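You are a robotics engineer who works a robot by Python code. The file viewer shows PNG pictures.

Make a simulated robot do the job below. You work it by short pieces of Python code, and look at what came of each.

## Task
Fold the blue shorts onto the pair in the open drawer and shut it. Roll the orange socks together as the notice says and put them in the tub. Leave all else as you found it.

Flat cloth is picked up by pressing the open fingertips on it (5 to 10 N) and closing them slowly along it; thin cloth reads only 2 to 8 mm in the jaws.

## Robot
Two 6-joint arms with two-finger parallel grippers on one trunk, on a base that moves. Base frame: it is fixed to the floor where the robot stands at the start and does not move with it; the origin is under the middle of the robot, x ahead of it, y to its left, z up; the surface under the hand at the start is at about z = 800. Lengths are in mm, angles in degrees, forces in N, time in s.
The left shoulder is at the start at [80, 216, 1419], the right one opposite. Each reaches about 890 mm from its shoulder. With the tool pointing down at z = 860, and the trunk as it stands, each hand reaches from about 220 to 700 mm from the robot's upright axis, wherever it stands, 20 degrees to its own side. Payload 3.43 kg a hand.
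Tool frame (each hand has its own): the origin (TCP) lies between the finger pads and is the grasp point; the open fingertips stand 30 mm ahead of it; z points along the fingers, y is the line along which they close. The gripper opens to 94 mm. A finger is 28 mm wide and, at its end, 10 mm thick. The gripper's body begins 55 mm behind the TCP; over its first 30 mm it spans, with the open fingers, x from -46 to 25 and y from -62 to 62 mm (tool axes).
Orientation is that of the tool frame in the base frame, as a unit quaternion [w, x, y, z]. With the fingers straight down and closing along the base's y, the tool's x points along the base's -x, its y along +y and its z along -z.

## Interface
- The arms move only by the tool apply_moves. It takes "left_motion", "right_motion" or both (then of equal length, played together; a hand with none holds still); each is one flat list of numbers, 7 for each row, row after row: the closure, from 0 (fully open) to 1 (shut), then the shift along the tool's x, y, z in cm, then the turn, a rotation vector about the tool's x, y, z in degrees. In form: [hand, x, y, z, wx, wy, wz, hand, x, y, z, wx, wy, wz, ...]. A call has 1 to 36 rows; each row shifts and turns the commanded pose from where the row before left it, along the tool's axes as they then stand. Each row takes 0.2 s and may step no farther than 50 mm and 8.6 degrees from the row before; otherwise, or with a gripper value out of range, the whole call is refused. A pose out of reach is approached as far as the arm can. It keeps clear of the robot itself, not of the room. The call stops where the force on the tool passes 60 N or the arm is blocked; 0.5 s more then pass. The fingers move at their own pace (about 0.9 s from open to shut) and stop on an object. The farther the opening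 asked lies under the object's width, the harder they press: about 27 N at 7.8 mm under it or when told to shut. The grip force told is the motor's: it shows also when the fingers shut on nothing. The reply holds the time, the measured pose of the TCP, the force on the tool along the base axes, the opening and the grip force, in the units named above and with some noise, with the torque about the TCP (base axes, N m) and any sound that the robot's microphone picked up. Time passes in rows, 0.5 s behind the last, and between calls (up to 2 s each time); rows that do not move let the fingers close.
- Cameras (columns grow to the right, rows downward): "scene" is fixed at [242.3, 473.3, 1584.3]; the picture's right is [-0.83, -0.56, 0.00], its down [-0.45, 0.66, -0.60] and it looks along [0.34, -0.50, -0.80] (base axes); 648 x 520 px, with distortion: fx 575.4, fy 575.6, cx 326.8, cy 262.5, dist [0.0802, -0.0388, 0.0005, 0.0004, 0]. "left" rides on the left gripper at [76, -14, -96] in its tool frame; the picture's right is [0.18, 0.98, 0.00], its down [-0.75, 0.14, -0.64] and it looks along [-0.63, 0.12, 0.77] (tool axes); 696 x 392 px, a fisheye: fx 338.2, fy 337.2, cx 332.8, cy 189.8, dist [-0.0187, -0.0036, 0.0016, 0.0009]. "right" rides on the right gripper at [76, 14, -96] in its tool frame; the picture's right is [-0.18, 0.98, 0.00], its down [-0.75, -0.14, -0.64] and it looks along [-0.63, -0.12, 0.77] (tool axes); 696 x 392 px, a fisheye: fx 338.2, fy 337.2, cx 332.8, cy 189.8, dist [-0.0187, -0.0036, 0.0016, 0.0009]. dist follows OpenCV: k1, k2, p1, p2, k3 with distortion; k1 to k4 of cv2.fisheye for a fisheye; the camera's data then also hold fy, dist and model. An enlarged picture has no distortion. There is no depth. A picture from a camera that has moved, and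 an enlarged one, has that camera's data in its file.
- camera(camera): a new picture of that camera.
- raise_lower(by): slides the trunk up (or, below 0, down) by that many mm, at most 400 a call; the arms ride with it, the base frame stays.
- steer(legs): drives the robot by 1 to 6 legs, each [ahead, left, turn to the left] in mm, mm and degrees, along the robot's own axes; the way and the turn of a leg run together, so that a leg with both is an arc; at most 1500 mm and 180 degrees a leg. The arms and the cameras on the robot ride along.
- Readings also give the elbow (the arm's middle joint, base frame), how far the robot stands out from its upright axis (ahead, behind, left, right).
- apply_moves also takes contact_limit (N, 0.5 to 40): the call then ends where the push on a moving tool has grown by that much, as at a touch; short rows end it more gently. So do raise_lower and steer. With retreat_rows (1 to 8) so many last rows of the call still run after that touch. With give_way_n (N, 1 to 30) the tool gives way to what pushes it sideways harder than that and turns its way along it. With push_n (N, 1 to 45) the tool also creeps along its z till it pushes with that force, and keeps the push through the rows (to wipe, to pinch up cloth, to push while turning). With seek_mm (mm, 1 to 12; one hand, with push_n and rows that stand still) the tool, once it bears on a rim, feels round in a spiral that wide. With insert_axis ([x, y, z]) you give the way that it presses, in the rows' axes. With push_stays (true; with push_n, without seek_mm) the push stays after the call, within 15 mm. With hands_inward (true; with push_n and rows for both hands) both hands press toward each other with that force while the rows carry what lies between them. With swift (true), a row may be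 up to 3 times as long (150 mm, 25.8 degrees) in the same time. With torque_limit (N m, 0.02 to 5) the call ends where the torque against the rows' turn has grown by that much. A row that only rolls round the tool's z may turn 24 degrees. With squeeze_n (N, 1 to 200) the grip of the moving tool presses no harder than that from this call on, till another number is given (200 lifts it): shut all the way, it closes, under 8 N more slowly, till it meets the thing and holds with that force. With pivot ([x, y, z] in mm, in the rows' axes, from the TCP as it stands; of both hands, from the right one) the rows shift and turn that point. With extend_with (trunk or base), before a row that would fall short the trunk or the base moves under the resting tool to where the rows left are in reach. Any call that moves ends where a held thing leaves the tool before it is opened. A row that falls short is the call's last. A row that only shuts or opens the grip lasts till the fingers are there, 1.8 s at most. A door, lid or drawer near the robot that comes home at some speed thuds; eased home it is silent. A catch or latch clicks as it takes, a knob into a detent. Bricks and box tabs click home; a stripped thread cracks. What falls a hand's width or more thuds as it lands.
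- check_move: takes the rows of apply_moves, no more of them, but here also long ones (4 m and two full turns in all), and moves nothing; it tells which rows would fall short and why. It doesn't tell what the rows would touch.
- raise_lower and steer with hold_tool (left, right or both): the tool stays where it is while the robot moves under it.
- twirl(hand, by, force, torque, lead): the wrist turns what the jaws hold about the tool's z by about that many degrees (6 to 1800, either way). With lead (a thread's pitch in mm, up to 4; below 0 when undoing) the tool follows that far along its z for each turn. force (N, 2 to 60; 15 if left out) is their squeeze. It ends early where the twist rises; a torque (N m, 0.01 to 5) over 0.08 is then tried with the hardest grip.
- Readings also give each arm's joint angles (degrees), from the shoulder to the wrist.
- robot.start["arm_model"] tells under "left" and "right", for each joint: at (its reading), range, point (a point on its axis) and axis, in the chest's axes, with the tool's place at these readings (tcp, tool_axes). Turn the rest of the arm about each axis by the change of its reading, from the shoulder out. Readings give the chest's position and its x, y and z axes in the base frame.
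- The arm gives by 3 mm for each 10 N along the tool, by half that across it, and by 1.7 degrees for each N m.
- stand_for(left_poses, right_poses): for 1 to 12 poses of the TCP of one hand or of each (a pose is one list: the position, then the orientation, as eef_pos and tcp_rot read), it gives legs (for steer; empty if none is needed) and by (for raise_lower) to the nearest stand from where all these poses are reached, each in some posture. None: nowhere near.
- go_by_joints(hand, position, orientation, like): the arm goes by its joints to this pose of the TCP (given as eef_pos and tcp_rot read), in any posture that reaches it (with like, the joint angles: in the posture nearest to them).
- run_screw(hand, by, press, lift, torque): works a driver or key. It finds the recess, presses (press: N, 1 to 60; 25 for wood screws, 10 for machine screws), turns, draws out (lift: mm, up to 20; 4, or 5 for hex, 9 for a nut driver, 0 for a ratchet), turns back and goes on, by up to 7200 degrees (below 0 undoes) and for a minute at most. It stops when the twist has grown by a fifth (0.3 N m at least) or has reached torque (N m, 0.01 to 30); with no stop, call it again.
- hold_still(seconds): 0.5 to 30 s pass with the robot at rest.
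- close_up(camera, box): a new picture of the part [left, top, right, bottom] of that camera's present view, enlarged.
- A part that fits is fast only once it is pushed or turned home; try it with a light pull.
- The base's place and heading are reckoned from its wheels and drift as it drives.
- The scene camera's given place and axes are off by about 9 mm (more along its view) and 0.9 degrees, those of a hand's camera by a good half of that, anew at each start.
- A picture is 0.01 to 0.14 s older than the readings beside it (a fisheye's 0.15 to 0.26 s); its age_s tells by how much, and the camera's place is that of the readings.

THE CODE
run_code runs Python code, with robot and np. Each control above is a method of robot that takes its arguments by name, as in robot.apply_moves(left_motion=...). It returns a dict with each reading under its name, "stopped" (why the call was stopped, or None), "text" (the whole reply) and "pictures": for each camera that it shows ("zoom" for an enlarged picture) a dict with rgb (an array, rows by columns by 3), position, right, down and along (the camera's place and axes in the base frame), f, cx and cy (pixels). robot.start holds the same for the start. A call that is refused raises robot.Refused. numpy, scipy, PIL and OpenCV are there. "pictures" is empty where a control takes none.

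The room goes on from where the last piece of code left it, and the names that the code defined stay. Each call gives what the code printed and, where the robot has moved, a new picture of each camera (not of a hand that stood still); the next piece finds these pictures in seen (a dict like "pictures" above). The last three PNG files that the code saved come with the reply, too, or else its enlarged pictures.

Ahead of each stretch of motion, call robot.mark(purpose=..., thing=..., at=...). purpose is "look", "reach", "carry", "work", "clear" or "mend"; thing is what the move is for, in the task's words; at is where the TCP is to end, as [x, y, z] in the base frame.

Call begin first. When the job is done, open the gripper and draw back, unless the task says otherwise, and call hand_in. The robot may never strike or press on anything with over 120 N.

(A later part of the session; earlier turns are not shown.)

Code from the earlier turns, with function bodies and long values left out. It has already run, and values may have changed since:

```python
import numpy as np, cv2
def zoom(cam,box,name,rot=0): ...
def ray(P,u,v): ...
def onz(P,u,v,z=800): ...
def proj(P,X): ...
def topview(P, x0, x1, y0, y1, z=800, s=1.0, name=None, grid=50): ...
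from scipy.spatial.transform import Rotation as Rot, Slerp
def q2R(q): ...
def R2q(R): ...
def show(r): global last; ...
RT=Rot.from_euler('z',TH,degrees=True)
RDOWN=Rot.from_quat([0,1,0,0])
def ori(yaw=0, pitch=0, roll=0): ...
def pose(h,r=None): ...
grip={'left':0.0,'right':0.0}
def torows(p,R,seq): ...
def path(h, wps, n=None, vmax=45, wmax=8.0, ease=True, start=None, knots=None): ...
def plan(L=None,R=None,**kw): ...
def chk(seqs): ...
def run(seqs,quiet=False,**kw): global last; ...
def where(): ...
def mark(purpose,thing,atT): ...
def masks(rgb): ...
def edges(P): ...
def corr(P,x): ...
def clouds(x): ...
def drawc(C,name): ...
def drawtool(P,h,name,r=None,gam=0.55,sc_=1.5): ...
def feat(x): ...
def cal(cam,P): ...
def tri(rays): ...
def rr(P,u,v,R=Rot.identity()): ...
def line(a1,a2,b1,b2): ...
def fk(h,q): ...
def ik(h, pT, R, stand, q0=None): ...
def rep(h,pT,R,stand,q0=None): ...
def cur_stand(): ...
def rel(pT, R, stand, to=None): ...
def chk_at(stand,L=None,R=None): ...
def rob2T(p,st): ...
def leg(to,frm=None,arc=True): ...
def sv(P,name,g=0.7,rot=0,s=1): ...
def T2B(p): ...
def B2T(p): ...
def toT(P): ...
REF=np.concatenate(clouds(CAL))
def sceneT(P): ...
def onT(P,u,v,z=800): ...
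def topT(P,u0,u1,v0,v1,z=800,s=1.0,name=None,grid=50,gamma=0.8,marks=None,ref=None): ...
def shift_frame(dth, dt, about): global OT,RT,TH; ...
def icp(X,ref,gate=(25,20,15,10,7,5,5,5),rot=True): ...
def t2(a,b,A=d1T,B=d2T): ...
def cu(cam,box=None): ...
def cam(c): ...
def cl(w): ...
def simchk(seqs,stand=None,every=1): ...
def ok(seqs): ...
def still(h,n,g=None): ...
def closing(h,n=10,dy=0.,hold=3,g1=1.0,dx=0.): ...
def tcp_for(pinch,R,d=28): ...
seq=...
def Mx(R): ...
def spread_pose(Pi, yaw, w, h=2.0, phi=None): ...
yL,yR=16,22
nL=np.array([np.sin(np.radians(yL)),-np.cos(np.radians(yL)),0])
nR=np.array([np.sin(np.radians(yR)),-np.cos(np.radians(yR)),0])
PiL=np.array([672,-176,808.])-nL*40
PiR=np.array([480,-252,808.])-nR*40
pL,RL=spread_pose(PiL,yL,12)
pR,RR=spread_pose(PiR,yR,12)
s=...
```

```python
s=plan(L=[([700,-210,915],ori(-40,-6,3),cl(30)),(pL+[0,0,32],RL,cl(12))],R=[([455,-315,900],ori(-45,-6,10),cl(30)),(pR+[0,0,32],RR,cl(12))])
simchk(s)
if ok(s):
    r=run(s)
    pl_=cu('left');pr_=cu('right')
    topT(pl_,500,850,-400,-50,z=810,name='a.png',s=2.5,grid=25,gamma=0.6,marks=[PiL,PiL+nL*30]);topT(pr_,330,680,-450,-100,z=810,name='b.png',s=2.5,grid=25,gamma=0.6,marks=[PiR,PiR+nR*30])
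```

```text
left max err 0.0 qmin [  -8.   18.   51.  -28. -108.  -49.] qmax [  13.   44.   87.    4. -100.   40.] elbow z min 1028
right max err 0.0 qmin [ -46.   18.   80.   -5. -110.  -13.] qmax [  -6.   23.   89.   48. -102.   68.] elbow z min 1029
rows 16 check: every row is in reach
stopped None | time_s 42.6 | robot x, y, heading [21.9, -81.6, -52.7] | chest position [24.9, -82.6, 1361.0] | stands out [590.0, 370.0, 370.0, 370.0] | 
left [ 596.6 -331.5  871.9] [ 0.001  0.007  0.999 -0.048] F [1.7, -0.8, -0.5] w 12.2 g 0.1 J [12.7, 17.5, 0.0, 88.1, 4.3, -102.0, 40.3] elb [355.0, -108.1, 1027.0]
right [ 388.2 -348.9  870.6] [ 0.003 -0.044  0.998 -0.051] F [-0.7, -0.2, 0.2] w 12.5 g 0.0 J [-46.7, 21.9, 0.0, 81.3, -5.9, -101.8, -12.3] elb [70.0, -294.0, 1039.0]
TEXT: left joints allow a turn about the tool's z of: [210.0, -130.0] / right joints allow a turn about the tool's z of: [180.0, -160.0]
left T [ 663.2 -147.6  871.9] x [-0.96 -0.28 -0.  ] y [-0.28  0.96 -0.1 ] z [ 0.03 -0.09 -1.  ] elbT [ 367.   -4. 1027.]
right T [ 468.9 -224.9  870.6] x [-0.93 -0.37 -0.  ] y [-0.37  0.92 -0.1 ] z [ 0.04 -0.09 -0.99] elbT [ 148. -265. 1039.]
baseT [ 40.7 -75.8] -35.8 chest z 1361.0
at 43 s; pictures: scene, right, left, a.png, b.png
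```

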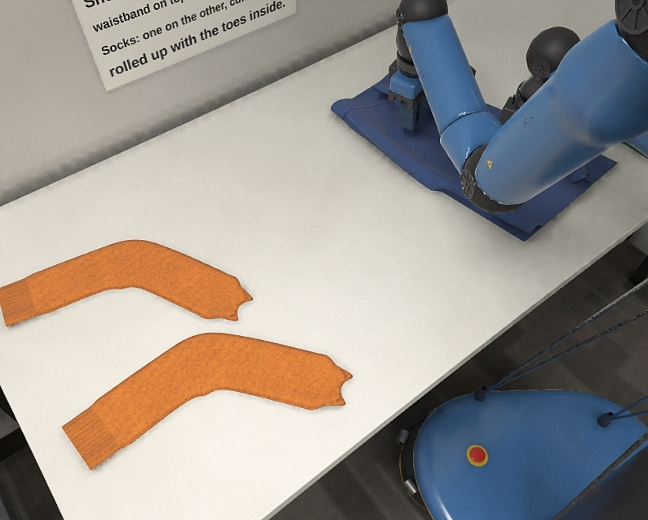

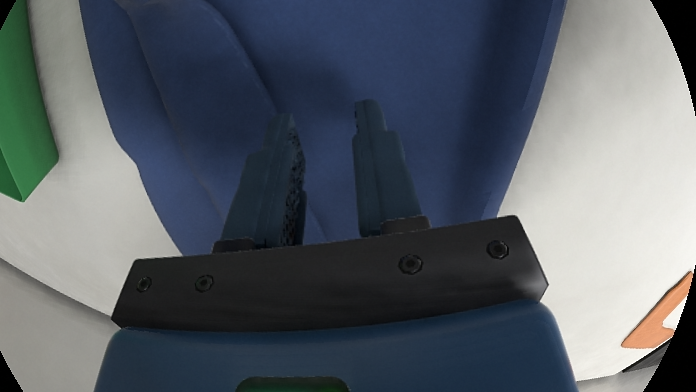

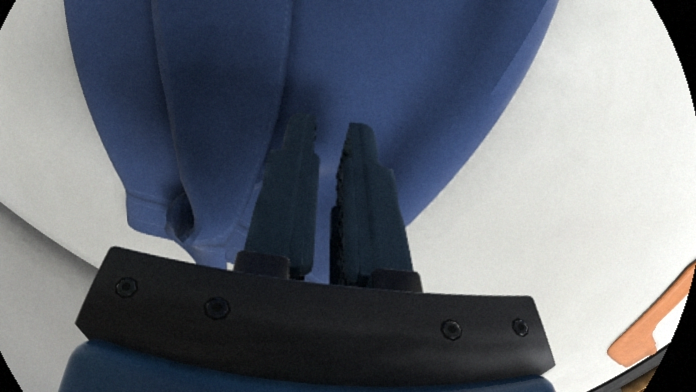

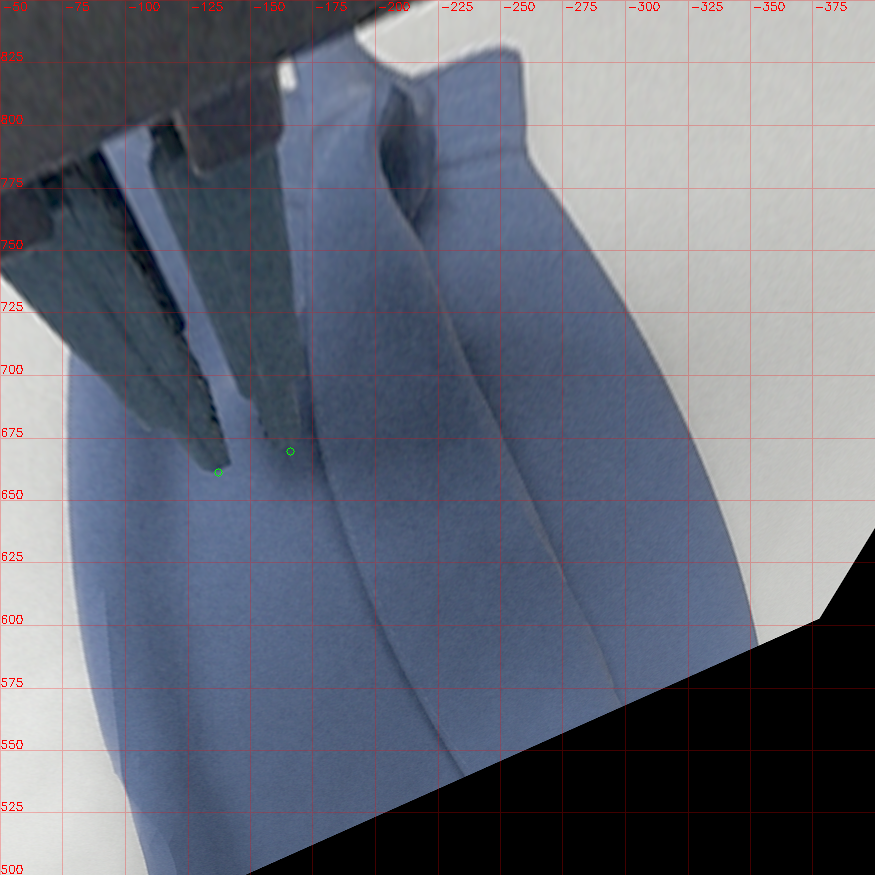

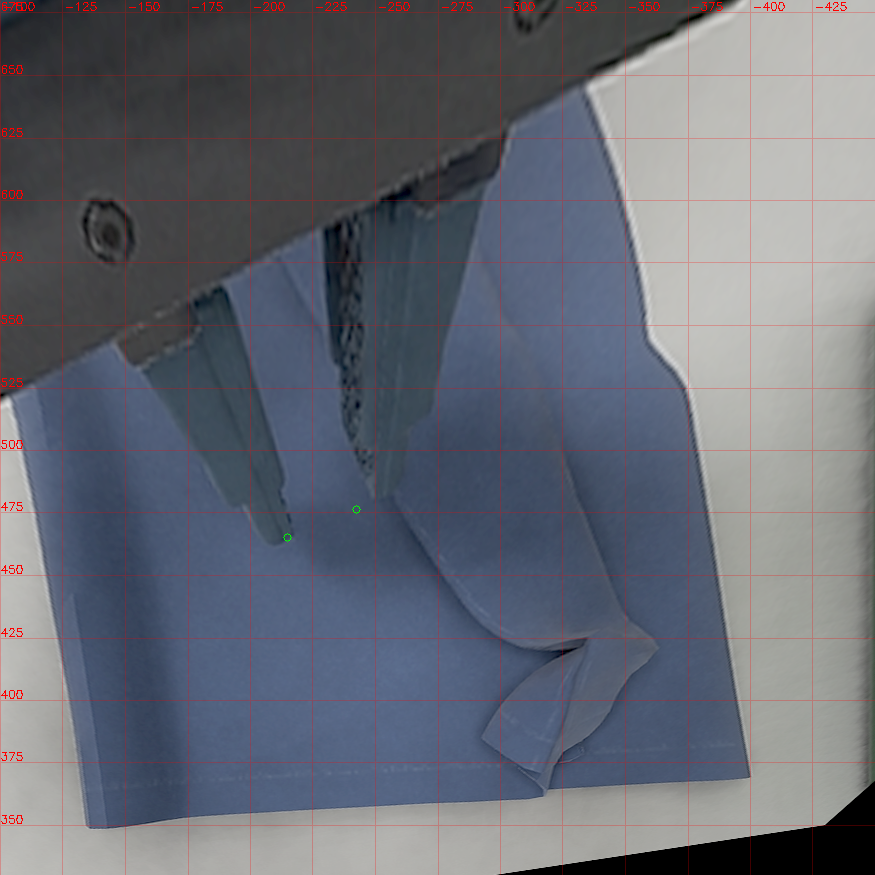

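```python
s=plan(L=[(pL+nL*3+[0,0,2.5],RL,cl(12))],R=[(pR+nR*4+[0,0,2.5],RR,cl(12))],n=3)
r=run(s,quiet=True)
r=robot.apply_moves(left_motion=still('left',5),right_motion=still('right',5),push_n=5);show(r);where()
for h in ('left','right'):
    p,R=pose(h);print(h,'inner tip',B2T(p+R.apply([0,6+8,30])))
```

```text
stopped None | time_s 45.9 | robot x, y, heading [21.9, -81.7, -52.7] | chest position [24.5, -82.7, 1361.1] | stands out [600.0, 370.0, 370.0, 370.0] | 
left [ 596.9 -335.8  839.5] [ 0.001  0.007  0.999 -0.048] F [1.2, 0.7, 2.0] w 12.2 g 0.1 J [12.3, 17.4, 0.0, 82.3, 4.2, -96.2, 40.2] elb [354.0, -109.0, 1026.0]
right [ 388.7 -354.8  836. ] [ 0.002 -0.044  0.998 -0.045] F [-0.5, -1.1, 4.7] w 12.2 g 0.0 J [-45.8, 21.9, 0.0, 75.0, -5.2, -95.8, -12.6] elb [70.0, -297.0, 1039.0]
TEXT: left joints allow a turn about the tool's z of: [210.0, -130.0] / right joints allow a turn about the tool's z of: [180.0, -160.0]
left T [ 664.7 -151.6  839.5] x [-0.96 -0.28 -0.  ] y [-0.28  0.96 -0.1 ] z [ 0.03 -0.09 -1.  ] elbT [ 366.   -5. 1026.]
right T [ 471.1 -230.4  836. ] x [-0.93 -0.37 -0.  ] y [-0.37  0.92 -0.09] z [ 0.03 -0.08 -1.  ] elbT [ 149. -268. 1039.]
baseT [ 40.7 -75.8] -35.8 chest z 1361.1
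left inner tip [ 661.75460159 -140.95788096  808.29626733]
right inner tip [ 466.88253923 -219.94819757  804.86176071]
at 46 s; pictures: scene, right, left
```

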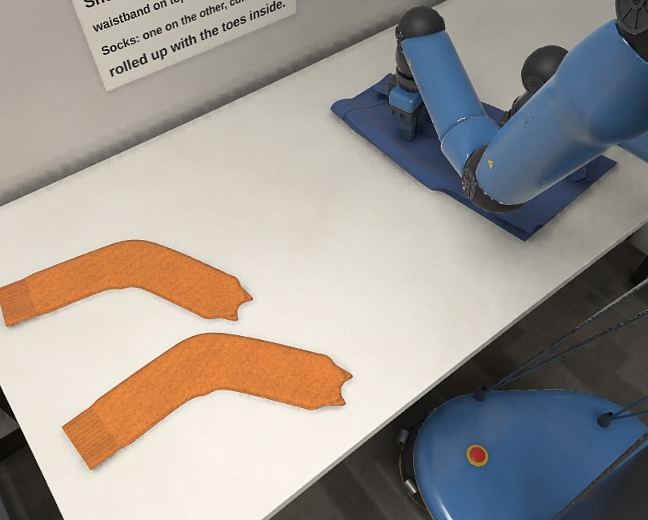

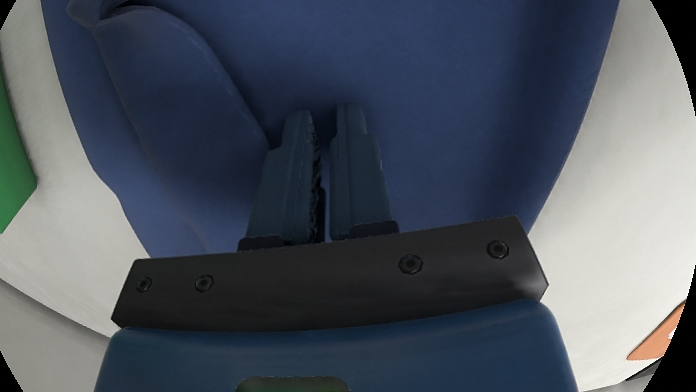

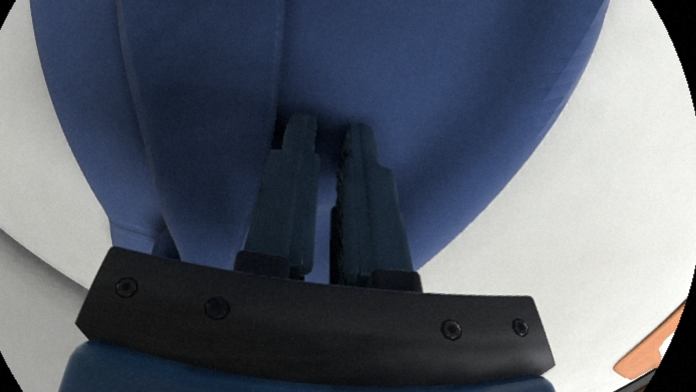

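```python
def spread_seq(h,yaw,w0,w1=94,n=12,hh=2.2,lead=2):
    p,R=pose(h);Pi=B2T(p+R.apply([0,w0/2+8,30]));seq=[]
    ws=[w0]*lead+list(np.linspace(w0,w1,n+1)[1:])
    for i,w in enumerate(ws):
        pp,RR_=spread_pose(Pi,yaw,w,hh)
        seq.append((T2B(pp),RR_,cl(ws[min(i+1,len(ws)-1)])))
    return seq
seq={'left':spread_seq('left',yL,12),'right':spread_seq('right',yR,12)}
mark('mend','blue shorts, sweep the edge out',B2T(seq['right'][-1][0]))
if ok(seq):
    r=run(seq,push_n=6)
    pl_=cu('left');pr_=cu('right');sv(pl_,'a.png',rot=180,g=0.5);sv(pr_,'b.png',rot=180,g=0.5)
    for h in ('left','right'):
        p,R=pose(h);print(h,'inner tip',B2T(p+R.apply([0,47+8,30])),'outer',B2T(p+R.apply([0,-47-8,30])))
```

```text
rows 14 check: every row is in reach
stopped None | time_s 54.0 | robot x, y, heading [21.9, -81.6, -52.7] | chest position [24.2, -81.9, 1361.0] | stands out [640.0, 370.0, 370.0, 370.0] | 
left [ 595.9 -378.3  835.5] [-0.003  0.011  1.    -0.006] F [-0.4, 2.3, 4.7] w 93.9 g 0.1 J [7.1, 24.7, 0.0, 70.7, 0.7, -95.2, 44.5] elb [374.0, -148.0, 1047.0]
right [ 392.2 -395.8  835.6] [ 0.001 -0.045  0.999 -0.01 ] F [-1.0, 2.8, 6.2] w 93.9 g 0.0 J [-39.5, 24.5, 0.0, 71.0, -0.9, -95.1, -18.6] elb [81.0, -319.0, 1047.0]
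TEXT: left joints allow a turn about the tool's z of: [210.0, -120.0] / right joints allow a turn about the tool's z of: [190.0, -150.0]
left T [ 676.2 -192.6  835.5] x [-0.96 -0.27  0.01] y [-0.27  0.96 -0.01] z [-0.   -0.01 -1.  ] elbT [ 397.  -37. 1047.]
right T [ 486.4 -268.6  835.6] x [-0.93 -0.38 -0.  ] y [-0.38  0.93 -0.02] z [ 0.01 -0.02 -1.  ] elbT [ 166. -286. 1047.]
baseT [ 40.7 -75.8] -35.8 chest z 1361.0
left inner tip [ 661.24029438 -139.99889697  804.8391797 ] outer [ 690.93225821 -245.90747193  806.16621941]
right inner tip [ 465.95724095 -218.1705696   804.5023494 ] outer [ 507.29298984 -320.08466658  806.70976906]
at 54 s; pictures: scene, right, left, a.png, b.png
```

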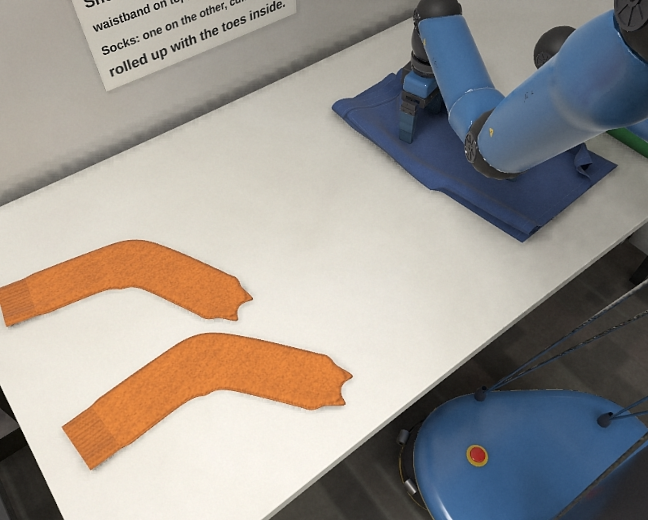

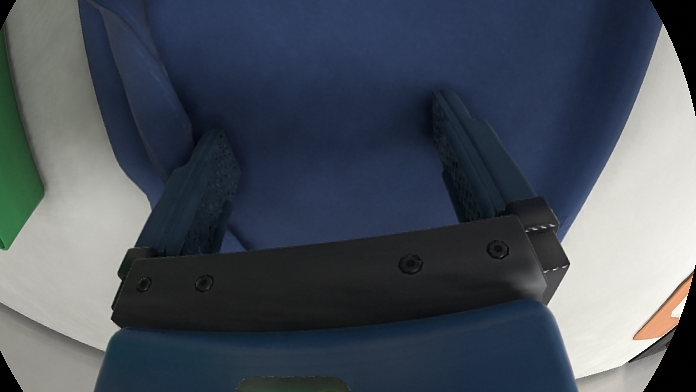

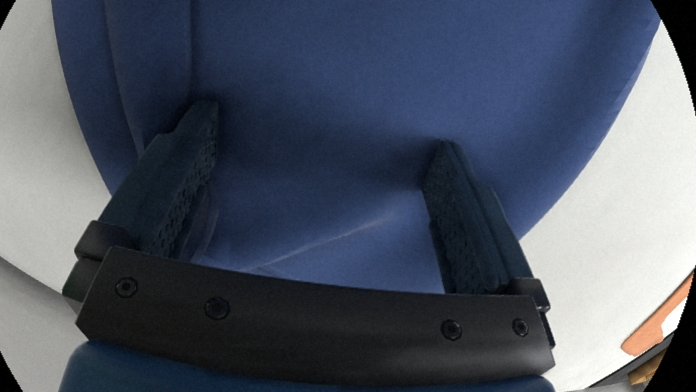

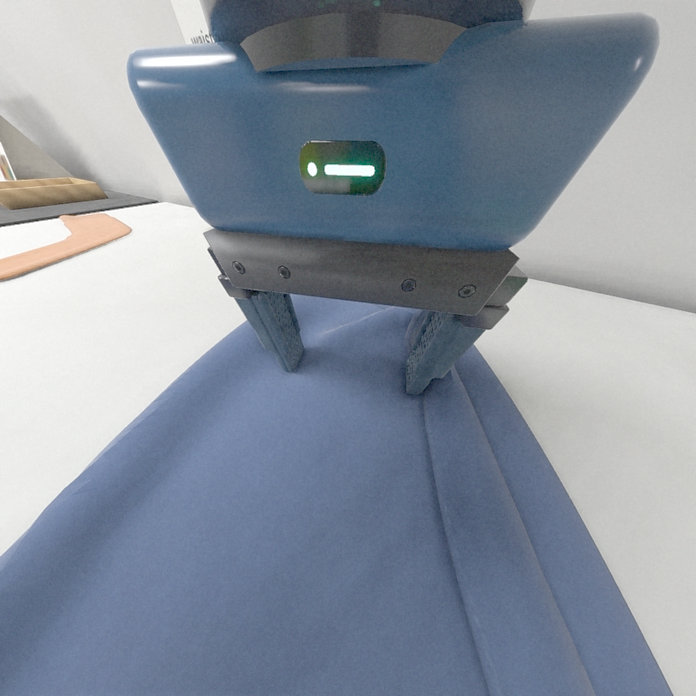

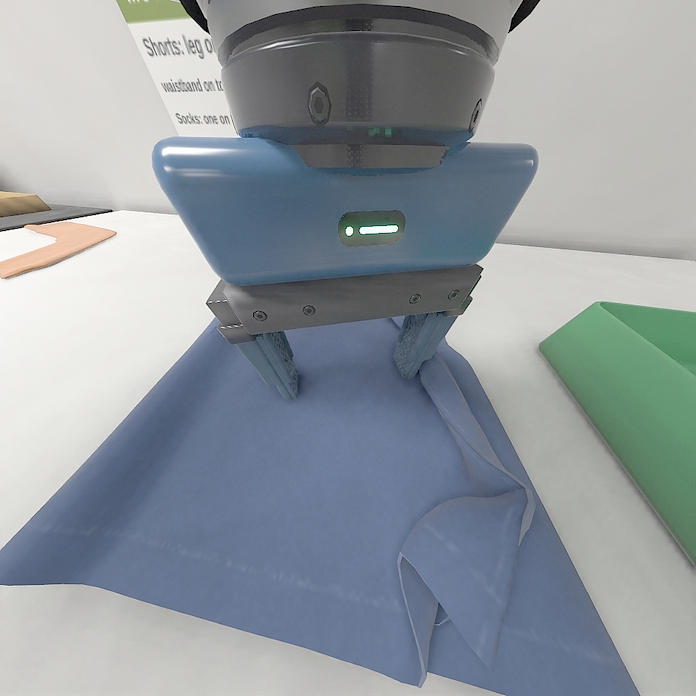

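```python
def sweep_pose(Po,yaw,w,dh):
    R=ori(yaw,0,np.degrees(np.arcsin(dh/(w+16))));M=Mx(R)
    if (M@[0,1,0])[2]<0: R=ori(yaw,0,-np.degrees(np.arcsin(dh/(w+16))));M=Mx(R)
    return np.array(Po,float)-M@[0,-w/2-8,30],R
W={}
for h,yaw,nn,D in (('left',yL,nL,78),('right',yR,nR,72)):
    p,R=pose(h);Po=B2T(p+R.apply([0,-55,30]));Po[2]=807.8
    a,Ra=sweep_pose(Po,yaw,94,5)
    W[h]=[(a,Ra,0),(a+nn*D*0.7+[0,0,0.5],Ra,0),(a+nn*D+[0,0,3],Ra,0),(a+nn*(D+8)+[0,0,45],Ra,0)]
seq={h:path(h,W[h],n=18,ease=False,knots=[2,11,15,18]) for h in W}
mark('mend','blue shorts, sweep the edge out',W['right'][-1][0])
simchk(seq)
if ok(seq):
    r=run(seq)
    pl_=cu('left');pr_=cu('right')
    topT(pl_,500,880,-430,-50,z=807,name='a.png',s=2.2,grid=25,gamma=0.6);topT(pr_,320,700,-450,-70,z=807,name='b.png',s=2.2,grid=25,gamma=0.6)
    ps=cu('scene',[320,20,640,260]);sv(ps,'c.png',g=0.6,s=1.6)
```

```text
left max err 0.0 qmin [  0.  26.  47.  -2. -97.  45.] qmax [  7.  40.  69.  -1. -88.  52.] elbow z min 1051
right max err 0.0 qmin [ -39.   25.   61.    1. -101.  -27.] qmax [-30.  32.  70.   2. -93. -19.] elbow z min 1050
rows 18 check: every row is in reach
stopped None | time_s 58.0 | robot x, y, heading [21.9, -81.6, -52.7] | chest position [24.7, -82.6, 1361.0] | stands out [710.0, 370.0, 370.0, 370.0] | 
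left [ 594.6 -466.6  884.7] [0.002 0.008 1.    0.017] F [0.3, 0.1, 0.9] w 93.9 g 0.0 J [0.1, 38.8, 0.0, 55.6, -1.3, -95.8, 51.6] elb [400.0, -219.0, 1102.0]
right [ 399.7 -478.4  883.6] [ 0.    -0.045  0.999  0.019] F [-0.9, 1.4, 0.5] w 93.9 g 0.1 J [-30.0, 31.6, 0.0, 68.0, 2.1, -100.6, -27.7] elb [106.0, -363.0, 1072.0]
TEXT: left joints allow a turn about the tool's z of: [220.0, -120.0] / right joints allow a turn about the tool's z of: [200.0, -140.0]
left T [ 700.6 -277.4  884.7] x [-0.96 -0.28 -0.  ] y [-0.28  0.96  0.03] z [-0.01  0.03 -1.  ] elbT [ 442.  -97. 1102.]
right T [ 517.6 -345.4  883.6] x [-0.93 -0.38 -0.  ] y [-0.38  0.93  0.04] z [-0.01  0.04 -1.  ] elbT [ 203. -320. 1072.]
baseT [ 40.7 -75.8] -35.8 chest z 1361.0
at 58 s; pictures: scene, right, left, a.png, b.png, c.png
```

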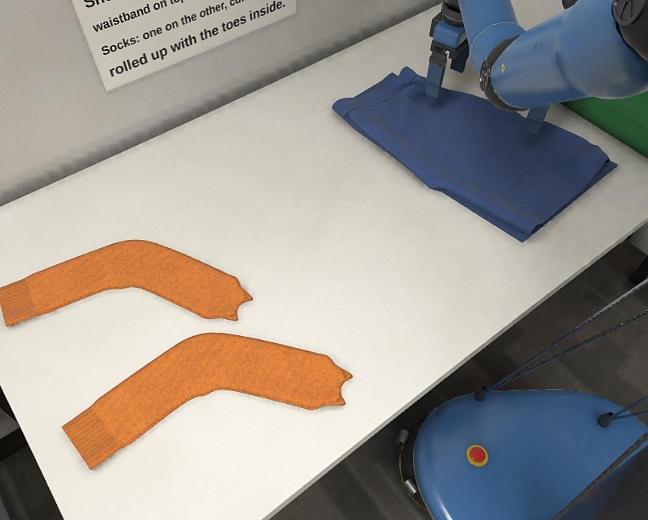

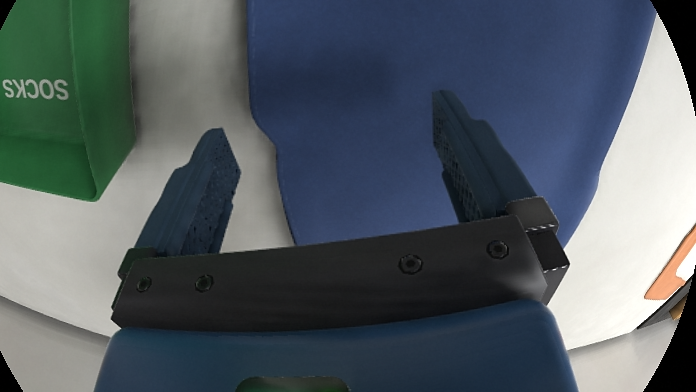

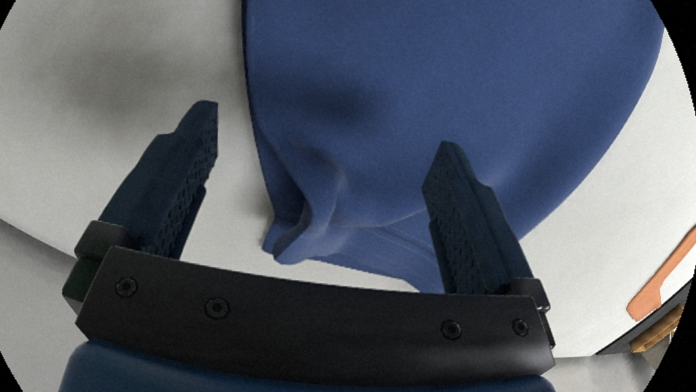

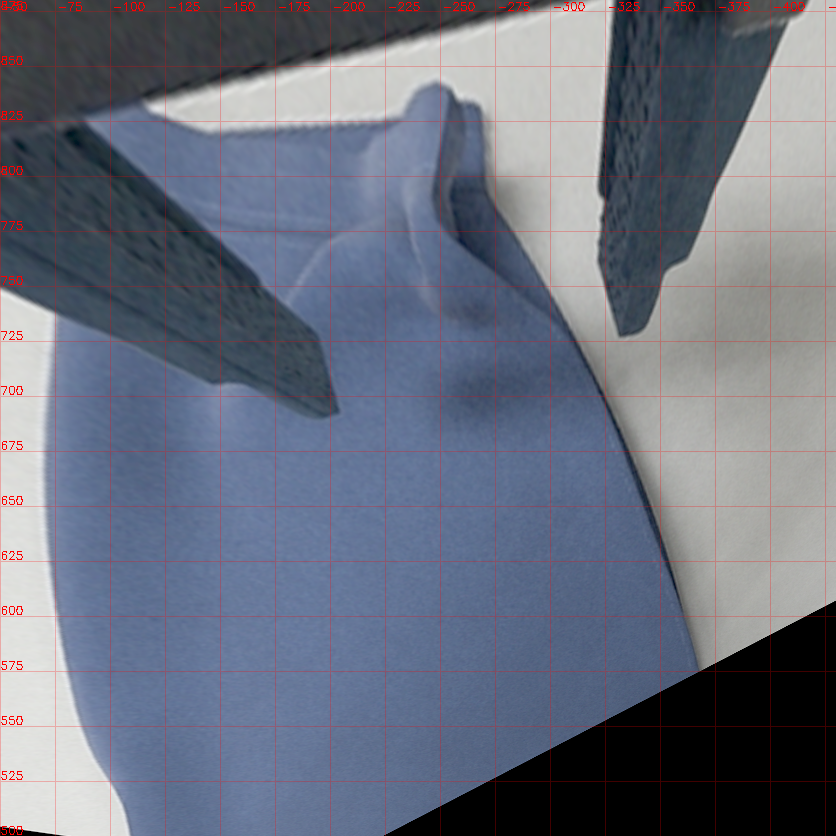

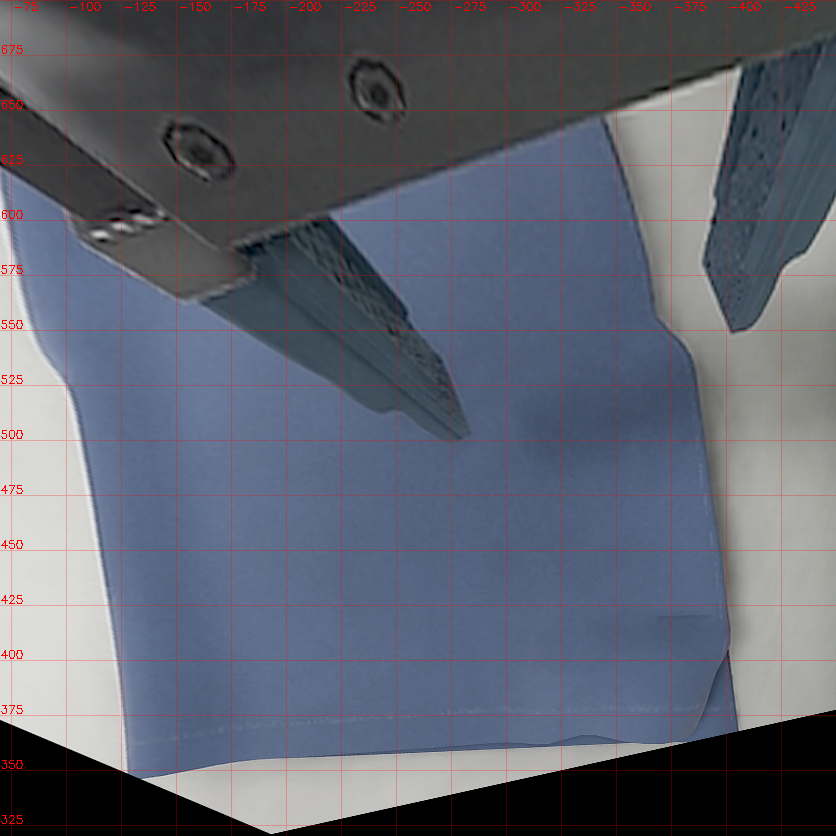

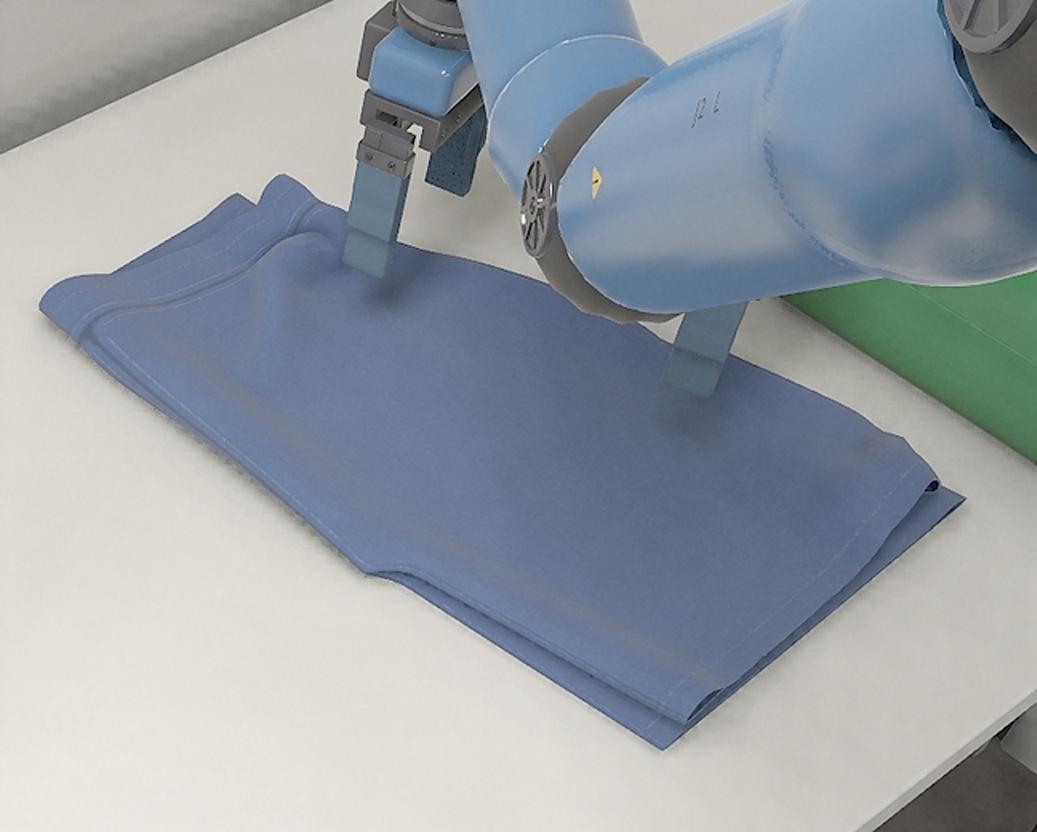

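```python
sv(cu('scene',[325,50,445,146]),'a.png',g=0.55,s=1.4)
sv(cu('left',[220,110,450,300]),'b.png',g=0.5,rot=180)
sv(cu('scene',[560,125,630,195]),'c.png',g=0.55,s=1.2)
```

```text
at 58 s; pictures: a.png, b.png, c.png
```

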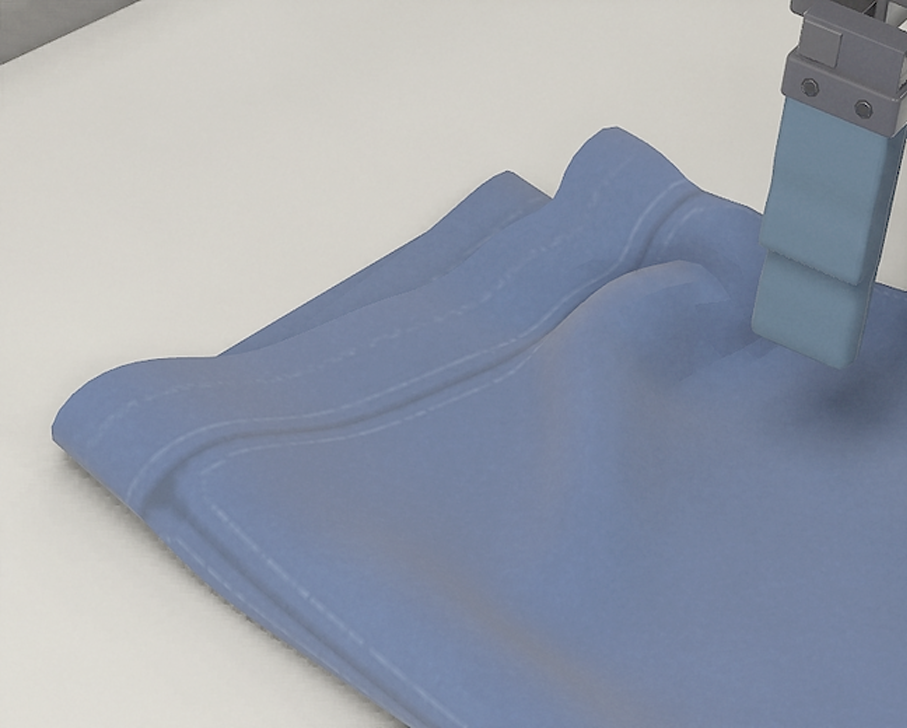

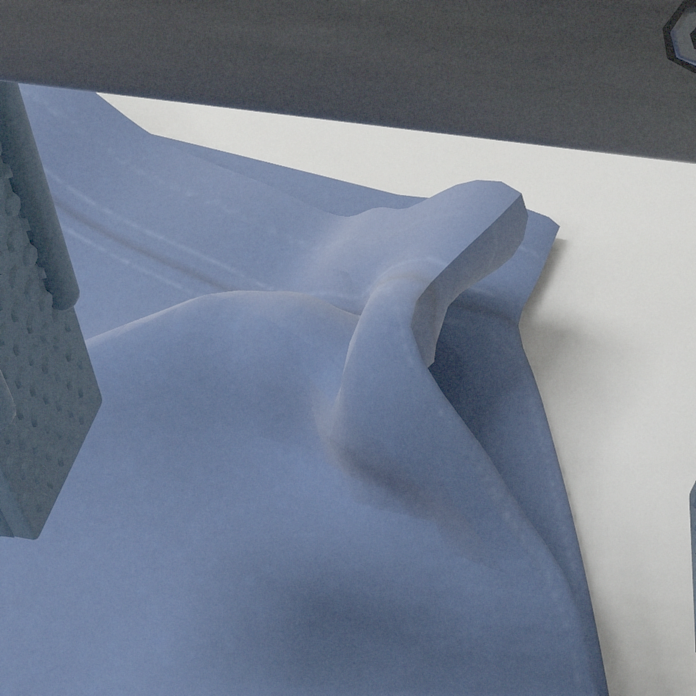

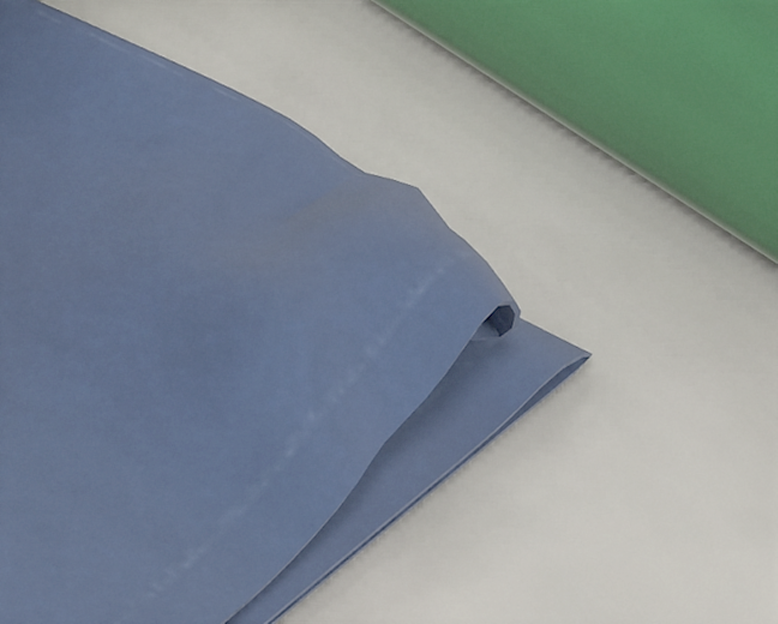

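```python
ps=cu('scene',[320,20,640,260]);topT(ps,280,900,-500,50,z=806,name='b.png',s=1.5,ref=REF,gamma=0.6,marks=[[572,-110],[582,-338]])
st=cur_stand()
RL=ori(92.5);RR=ori(-87.5)
rep('left',[572,-110,895],RL,st);rep('right',[582,-338,895],RR,st)
def hands(mid,az,z,lean,half=114.,inl=0):
    # line between the hands turned by az from the table's v axis; fingers lean away from the robot by lean
    a=np.radians(az);e=np.array([-np.sin(a),np.cos(a),0]);m=np.array([mid[0],mid[1],z])
    Rl_=RT*Rot.from_euler('z',az,degrees=True)*Rot.from_euler('y',-lean,degrees=True)*Rot.from_euler('x',inl,degrees=True)*Rot.from_euler('z',90,degrees=True)*RDOWN
    Rr_=RT*Rot.from_euler('z',az,degrees=True)*Rot.from_euler('y',-lean,degrees=True)*Rot.from_euler('z',-90,degrees=True)*RDOWN
    return (m+half*e,Rl_),(m-half*e,Rr_)
st2=list(st);st2[3]=1450
for args,stand in ((((577,-224),2.5,1120,40),st2),((rob2T([616,100,0],st)[:2],-36,1135,40),st2),(((62,-770),-92,1135,40),[-40,-150,-90,1450]),(((62,-835),-92,915,40),[-40,-150,-90,1260]),(((66,-700),-92,800,45),[-40,-150,-90,1260]),(((70,-570),-92,700,50,114,8),[-40,-150,-90,1260])):
    L_,R_=hands(*args);print(args,stand[3],np.round(Mx(L_[1])[:,2],2))
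    rep('left',*L_,stand);rep('right',*R_,stand)
```

```text
left err 0.0 q [  10.    6.  108.   -0. -114.  118.] elbowT [ 297.   21. 1004.] elbow rob [151. 229.] wristT [ 572. -110. 1100.]
right err 0.0 q [-32.  46.  44.   0. -90.  84.] elbowT [ 265. -317. 1136.] elbow rob [323. -64.] wristT [ 582. -338. 1100.]
((577, -224), 2.5, 1120, 40) 1450 [ 0.64  0.03 -0.77]
left err 0.0 q [  -3.   -4.  137.  -26. -100.  119.] elbowT [ 241.   45. 1086.] elbow rob [ 92. 215.] wristT [ 440. -116. 1277.]
right err 0.0 q [-30.  25.  98.   5. -83.  83.] elbowT [ 164. -315. 1137.] elbow rob [ 241. -122.] wristT [ 450. -344. 1277.]
(array([ 598.86206652, -354.78754352]), -36, 1135, 40) 1450 [ 0.52 -0.38 -0.77]
left err 0.0 q [ -0.  17. 114.   0. -91.  90.] elbowT [ 344.  -29. 1114.] elbow rob [219. 215.] wristT [ 559. -185. 1292.]
right err 0.0 q [-27.  23. 104. -17. -90. 111.] elbowT [ 153. -325. 1131.] elbow rob [ 237. -137.] wristT [ 425. -370. 1292.]
((62, -770), -92, 1135, 40) 1450 [-0.02 -0.64 -0.77]
left err 0.0 q [  1.  18. 112.   2. -90.  88.] elbowT [ 177. -375. 1116.] elbow rob [225. 217.] wristT [ 181. -642. 1292.]
right err 0.0 q [-27.  23. 103. -18. -90. 113.] elbowT [-174. -388. 1132.] elbow rob [ 238. -134.] wristT [ -47. -634. 1292.]
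((62, -835), -92, 915, 40) 1260 [-0.02 -0.64 -0.77]
left err 0.0 q [  1.  24.  95.   2. -80.  88.] elbowT [ 177. -414.  946.] elbow rob [264. 217.] wristT [ 181. -707. 1072.]
right err 0.0 q [-24.  30.  86. -17. -80. 113.] elbowT [-169. -424.  965.] elbow rob [ 274. -129.] wristT [ -47. -699. 1072.]
((66, -700), -92, 800, 45) 1260 [-0.02 -0.71 -0.71]
left err 0.0 q [  2.  -4. 109.   3. -61.  86.] elbowT [ 176. -243.  896.] elbow rob [ 93. 216.] wristT [ 185. -559.  945.]
right err 0.0 q [-33.   5.  99. -26. -67. 128.] elbowT [-218. -287.  902.] elbow rob [ 137. -178.] wristT [ -43. -551.  945.]
((70, -570), -92, 700, 50, 114, 8) 1260 [ 0.11 -0.76 -0.64]
left err 0.0 q [ -5. -25. 106. -19. -33. 107.] elbowT [ 185. -111.  916.] elbow rob [-39. 225.] wristT [ 161. -418.  830.]
right err 0.0 q [-50. -11.  96. -45. -58. 158.] elbowT [-280. -210.  897.] elbow rob [  60. -240.] wristT [ -38. -409.  832.]
at 58 s; pictures: b.png
```

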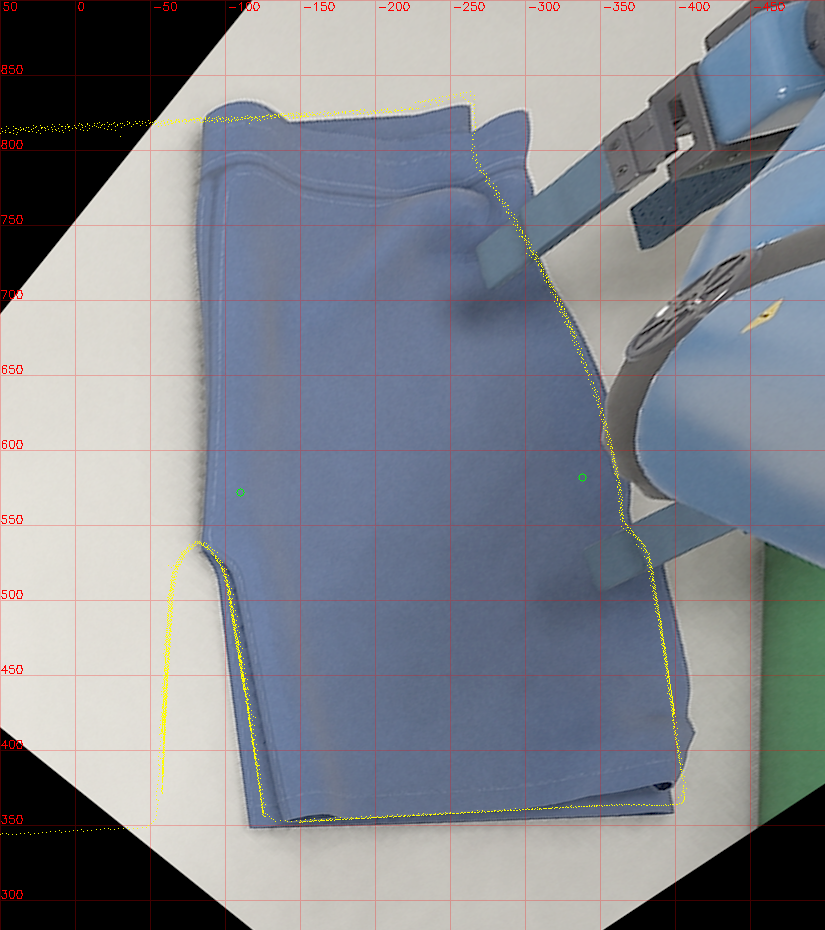

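```python
mark('reach','blue shorts, middle line',[578,-333,836])
s=plan(L=[([655,-170,885],ori(40),cl(88)),([568,-115,870],RL,cl(84))],R=[([530,-345,882],ori(-20),cl(88)),([578,-333,870],RR,cl(84))])
simchk(s)
if ok(s):
    r=run(s)
    pl_=cu('left');pr_=cu('right')
    topT(pl_,430,730,-250,0,z=807,name='a.png',s=2.5,grid=25,gamma=0.6,marks=[[568+42,-113],[568-42,-117]]);topT(pr_,430,730,-450,-200,z=807,name='b.png',s=2.5,grid=25,gamma=0.6,marks=[[578+42,-331],[578-42,-335]])
```

```text
left max err 0.0 qmin [   1.    4.   59.   -1. -110.   53.] qmax [ 10.  37. 105.  -0. -97. 119.] elbow z min 1003
right max err 0.0 qmin [ -32.   32.   40.    0. -100.  -24.] qmax [-30.  46.  67.   2. -86.  84.] elbow z min 1074
rows 15 check: every row is in reach
stopped None | time_s 61.6 | robot x, y, heading [21.9, -81.6, -52.7] | chest position [24.8, -82.6, 1361.0] | stands out [640.0, 370.0, 370.0, 370.0] | 
left [ 514.5 -272.4  870.6] [ 0.001 -0.614  0.79   0.001] F [4.2, -0.1, 1.5] w 84.0 g 0.1 J [9.1, 3.8, 0.0, 106.1, -0.1, -110.0, 119.3] elb [289.0, -58.0, 1002.0]
right [ 461.8 -484.2  870.6] [-0.002  0.79   0.614  0.   ] F [-0.9, -1.4, 0.1] w 84.0 g 0.1 J [-32.4, 45.3, 0.0, 41.1, 0.1, -86.6, 83.9] elb [167.0, -375.0, 1133.0]
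TEXT: left joints allow a turn about the tool's z of: [290.0, -50.0] / right joints allow a turn about the tool's z of: [80.0, -250.0]
left T [ 567.5 -114.9  870.6] x [ 0.05 -1.   -0.  ] y [-1.   -0.05  0.  ] z [-0.  0. -1.] elbT [ 289.   25. 1002.]
right T [ 578.7 -332.9  870.6] x [-0.05  1.    0.  ] y [ 1.    0.05 -0.  ] z [-0.  0. -1.] elbT [ 265. -314. 1133.]
baseT [ 40.7 -75.8] -35.8 chest z 1361.0
at 62 s; pictures: scene, right, left, a.png, b.png
```

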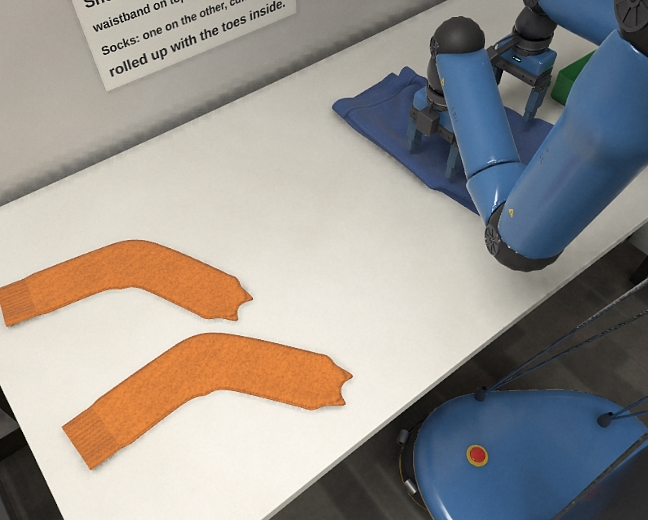

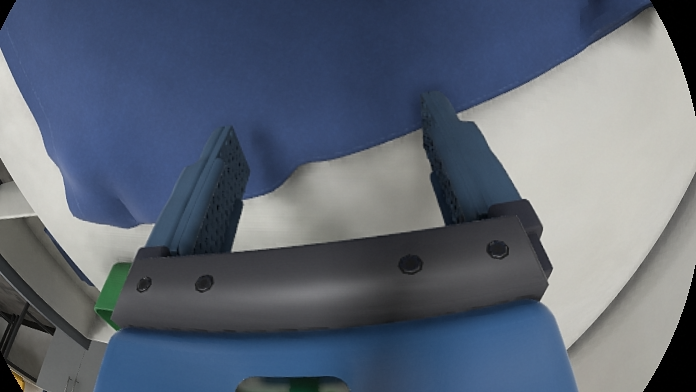

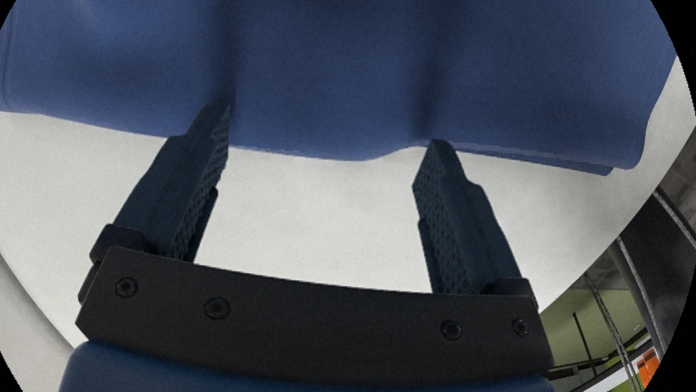

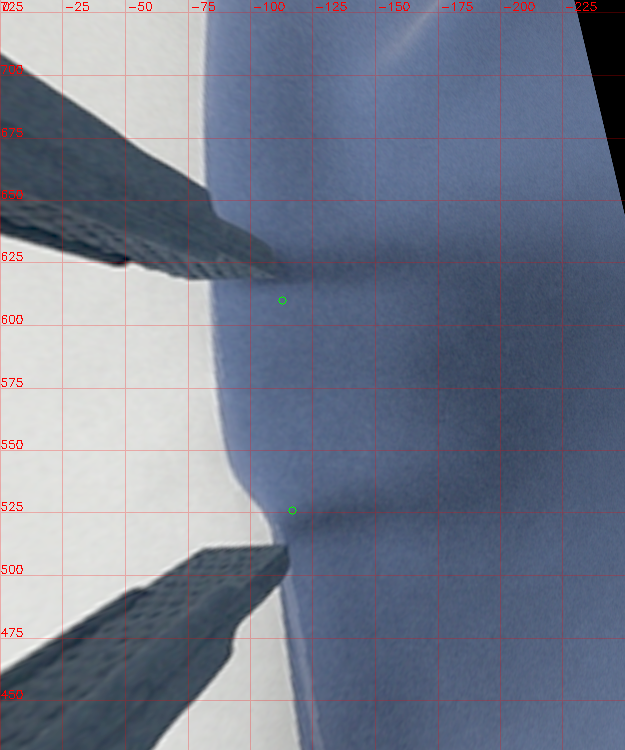

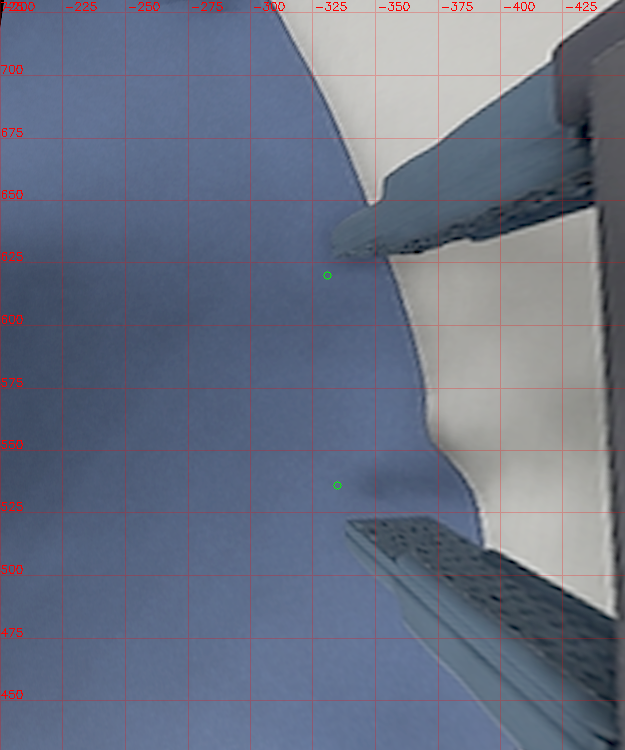

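```python
r=robot.raise_lower(by=-31);last=r
mark('work','blue shorts, pinch the middle line',[578,-333,835])
r=robot.apply_moves(left_motion=still('left',5)+closing('left',n=15),right_motion=still('right',5)+closing('right',n=15),push_n=8);grip['left']=grip['right']=1.0;show(r);where()
sv(cu('left'),'a.png',rot=180,g=0.5);sv(cu('right'),'b.png',rot=180,g=0.5);sv(cu('scene',[320,20,640,260]),'c.png',g=0.6,s=1.6)
```

```text
stopped None | time_s 69.0 | robot x, y, heading [21.9, -81.6, -52.7] | chest position [23.4, -81.7, 1329.6] | stands out [640.0, 370.0, 370.0, 370.0] | 
left [ 513.6 -272.9  836.1] [ 0.002 -0.612  0.791 -0.002] F [2.4, 0.5, 7.6] w 9.1 g 26.9 J [9.0, 3.7, 0.0, 105.6, -0.2, -109.2, 119.3] elb [288.0, -58.0, 971.0]
right [ 461.7 -483.9  834.8] [-0.003  0.789  0.614  0.002] F [-1.7, 0.7, 8.6] w 8.7 g 23.0 J [-32.3, 45.9, 0.0, 39.0, 0.4, -85.2, 83.7] elb [169.0, -377.0, 1104.0]
TEXT: left joints allow a turn about the tool's z of: [290.0, -50.0] / right joints allow a turn about the tool's z of: [80.0, -250.0]
left T [ 566.7 -115.7  836.1] x [ 0.04 -1.   -0.  ] y [-1.   -0.04 -0.01] z [ 0.01  0.   -1.  ] elbT [288.  24. 971.]
right T [ 578.5 -332.6  834.8] x [-0.05  1.    0.01] y [ 1.    0.05 -0.  ] z [-0.    0.01 -1.  ] elbT [ 267. -316. 1104.]
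baseT [ 40.7 -75.8] -35.8 chest z 1329.6
at 69 s; pictures: scene, right, left, a.png, b.png, c.png
```

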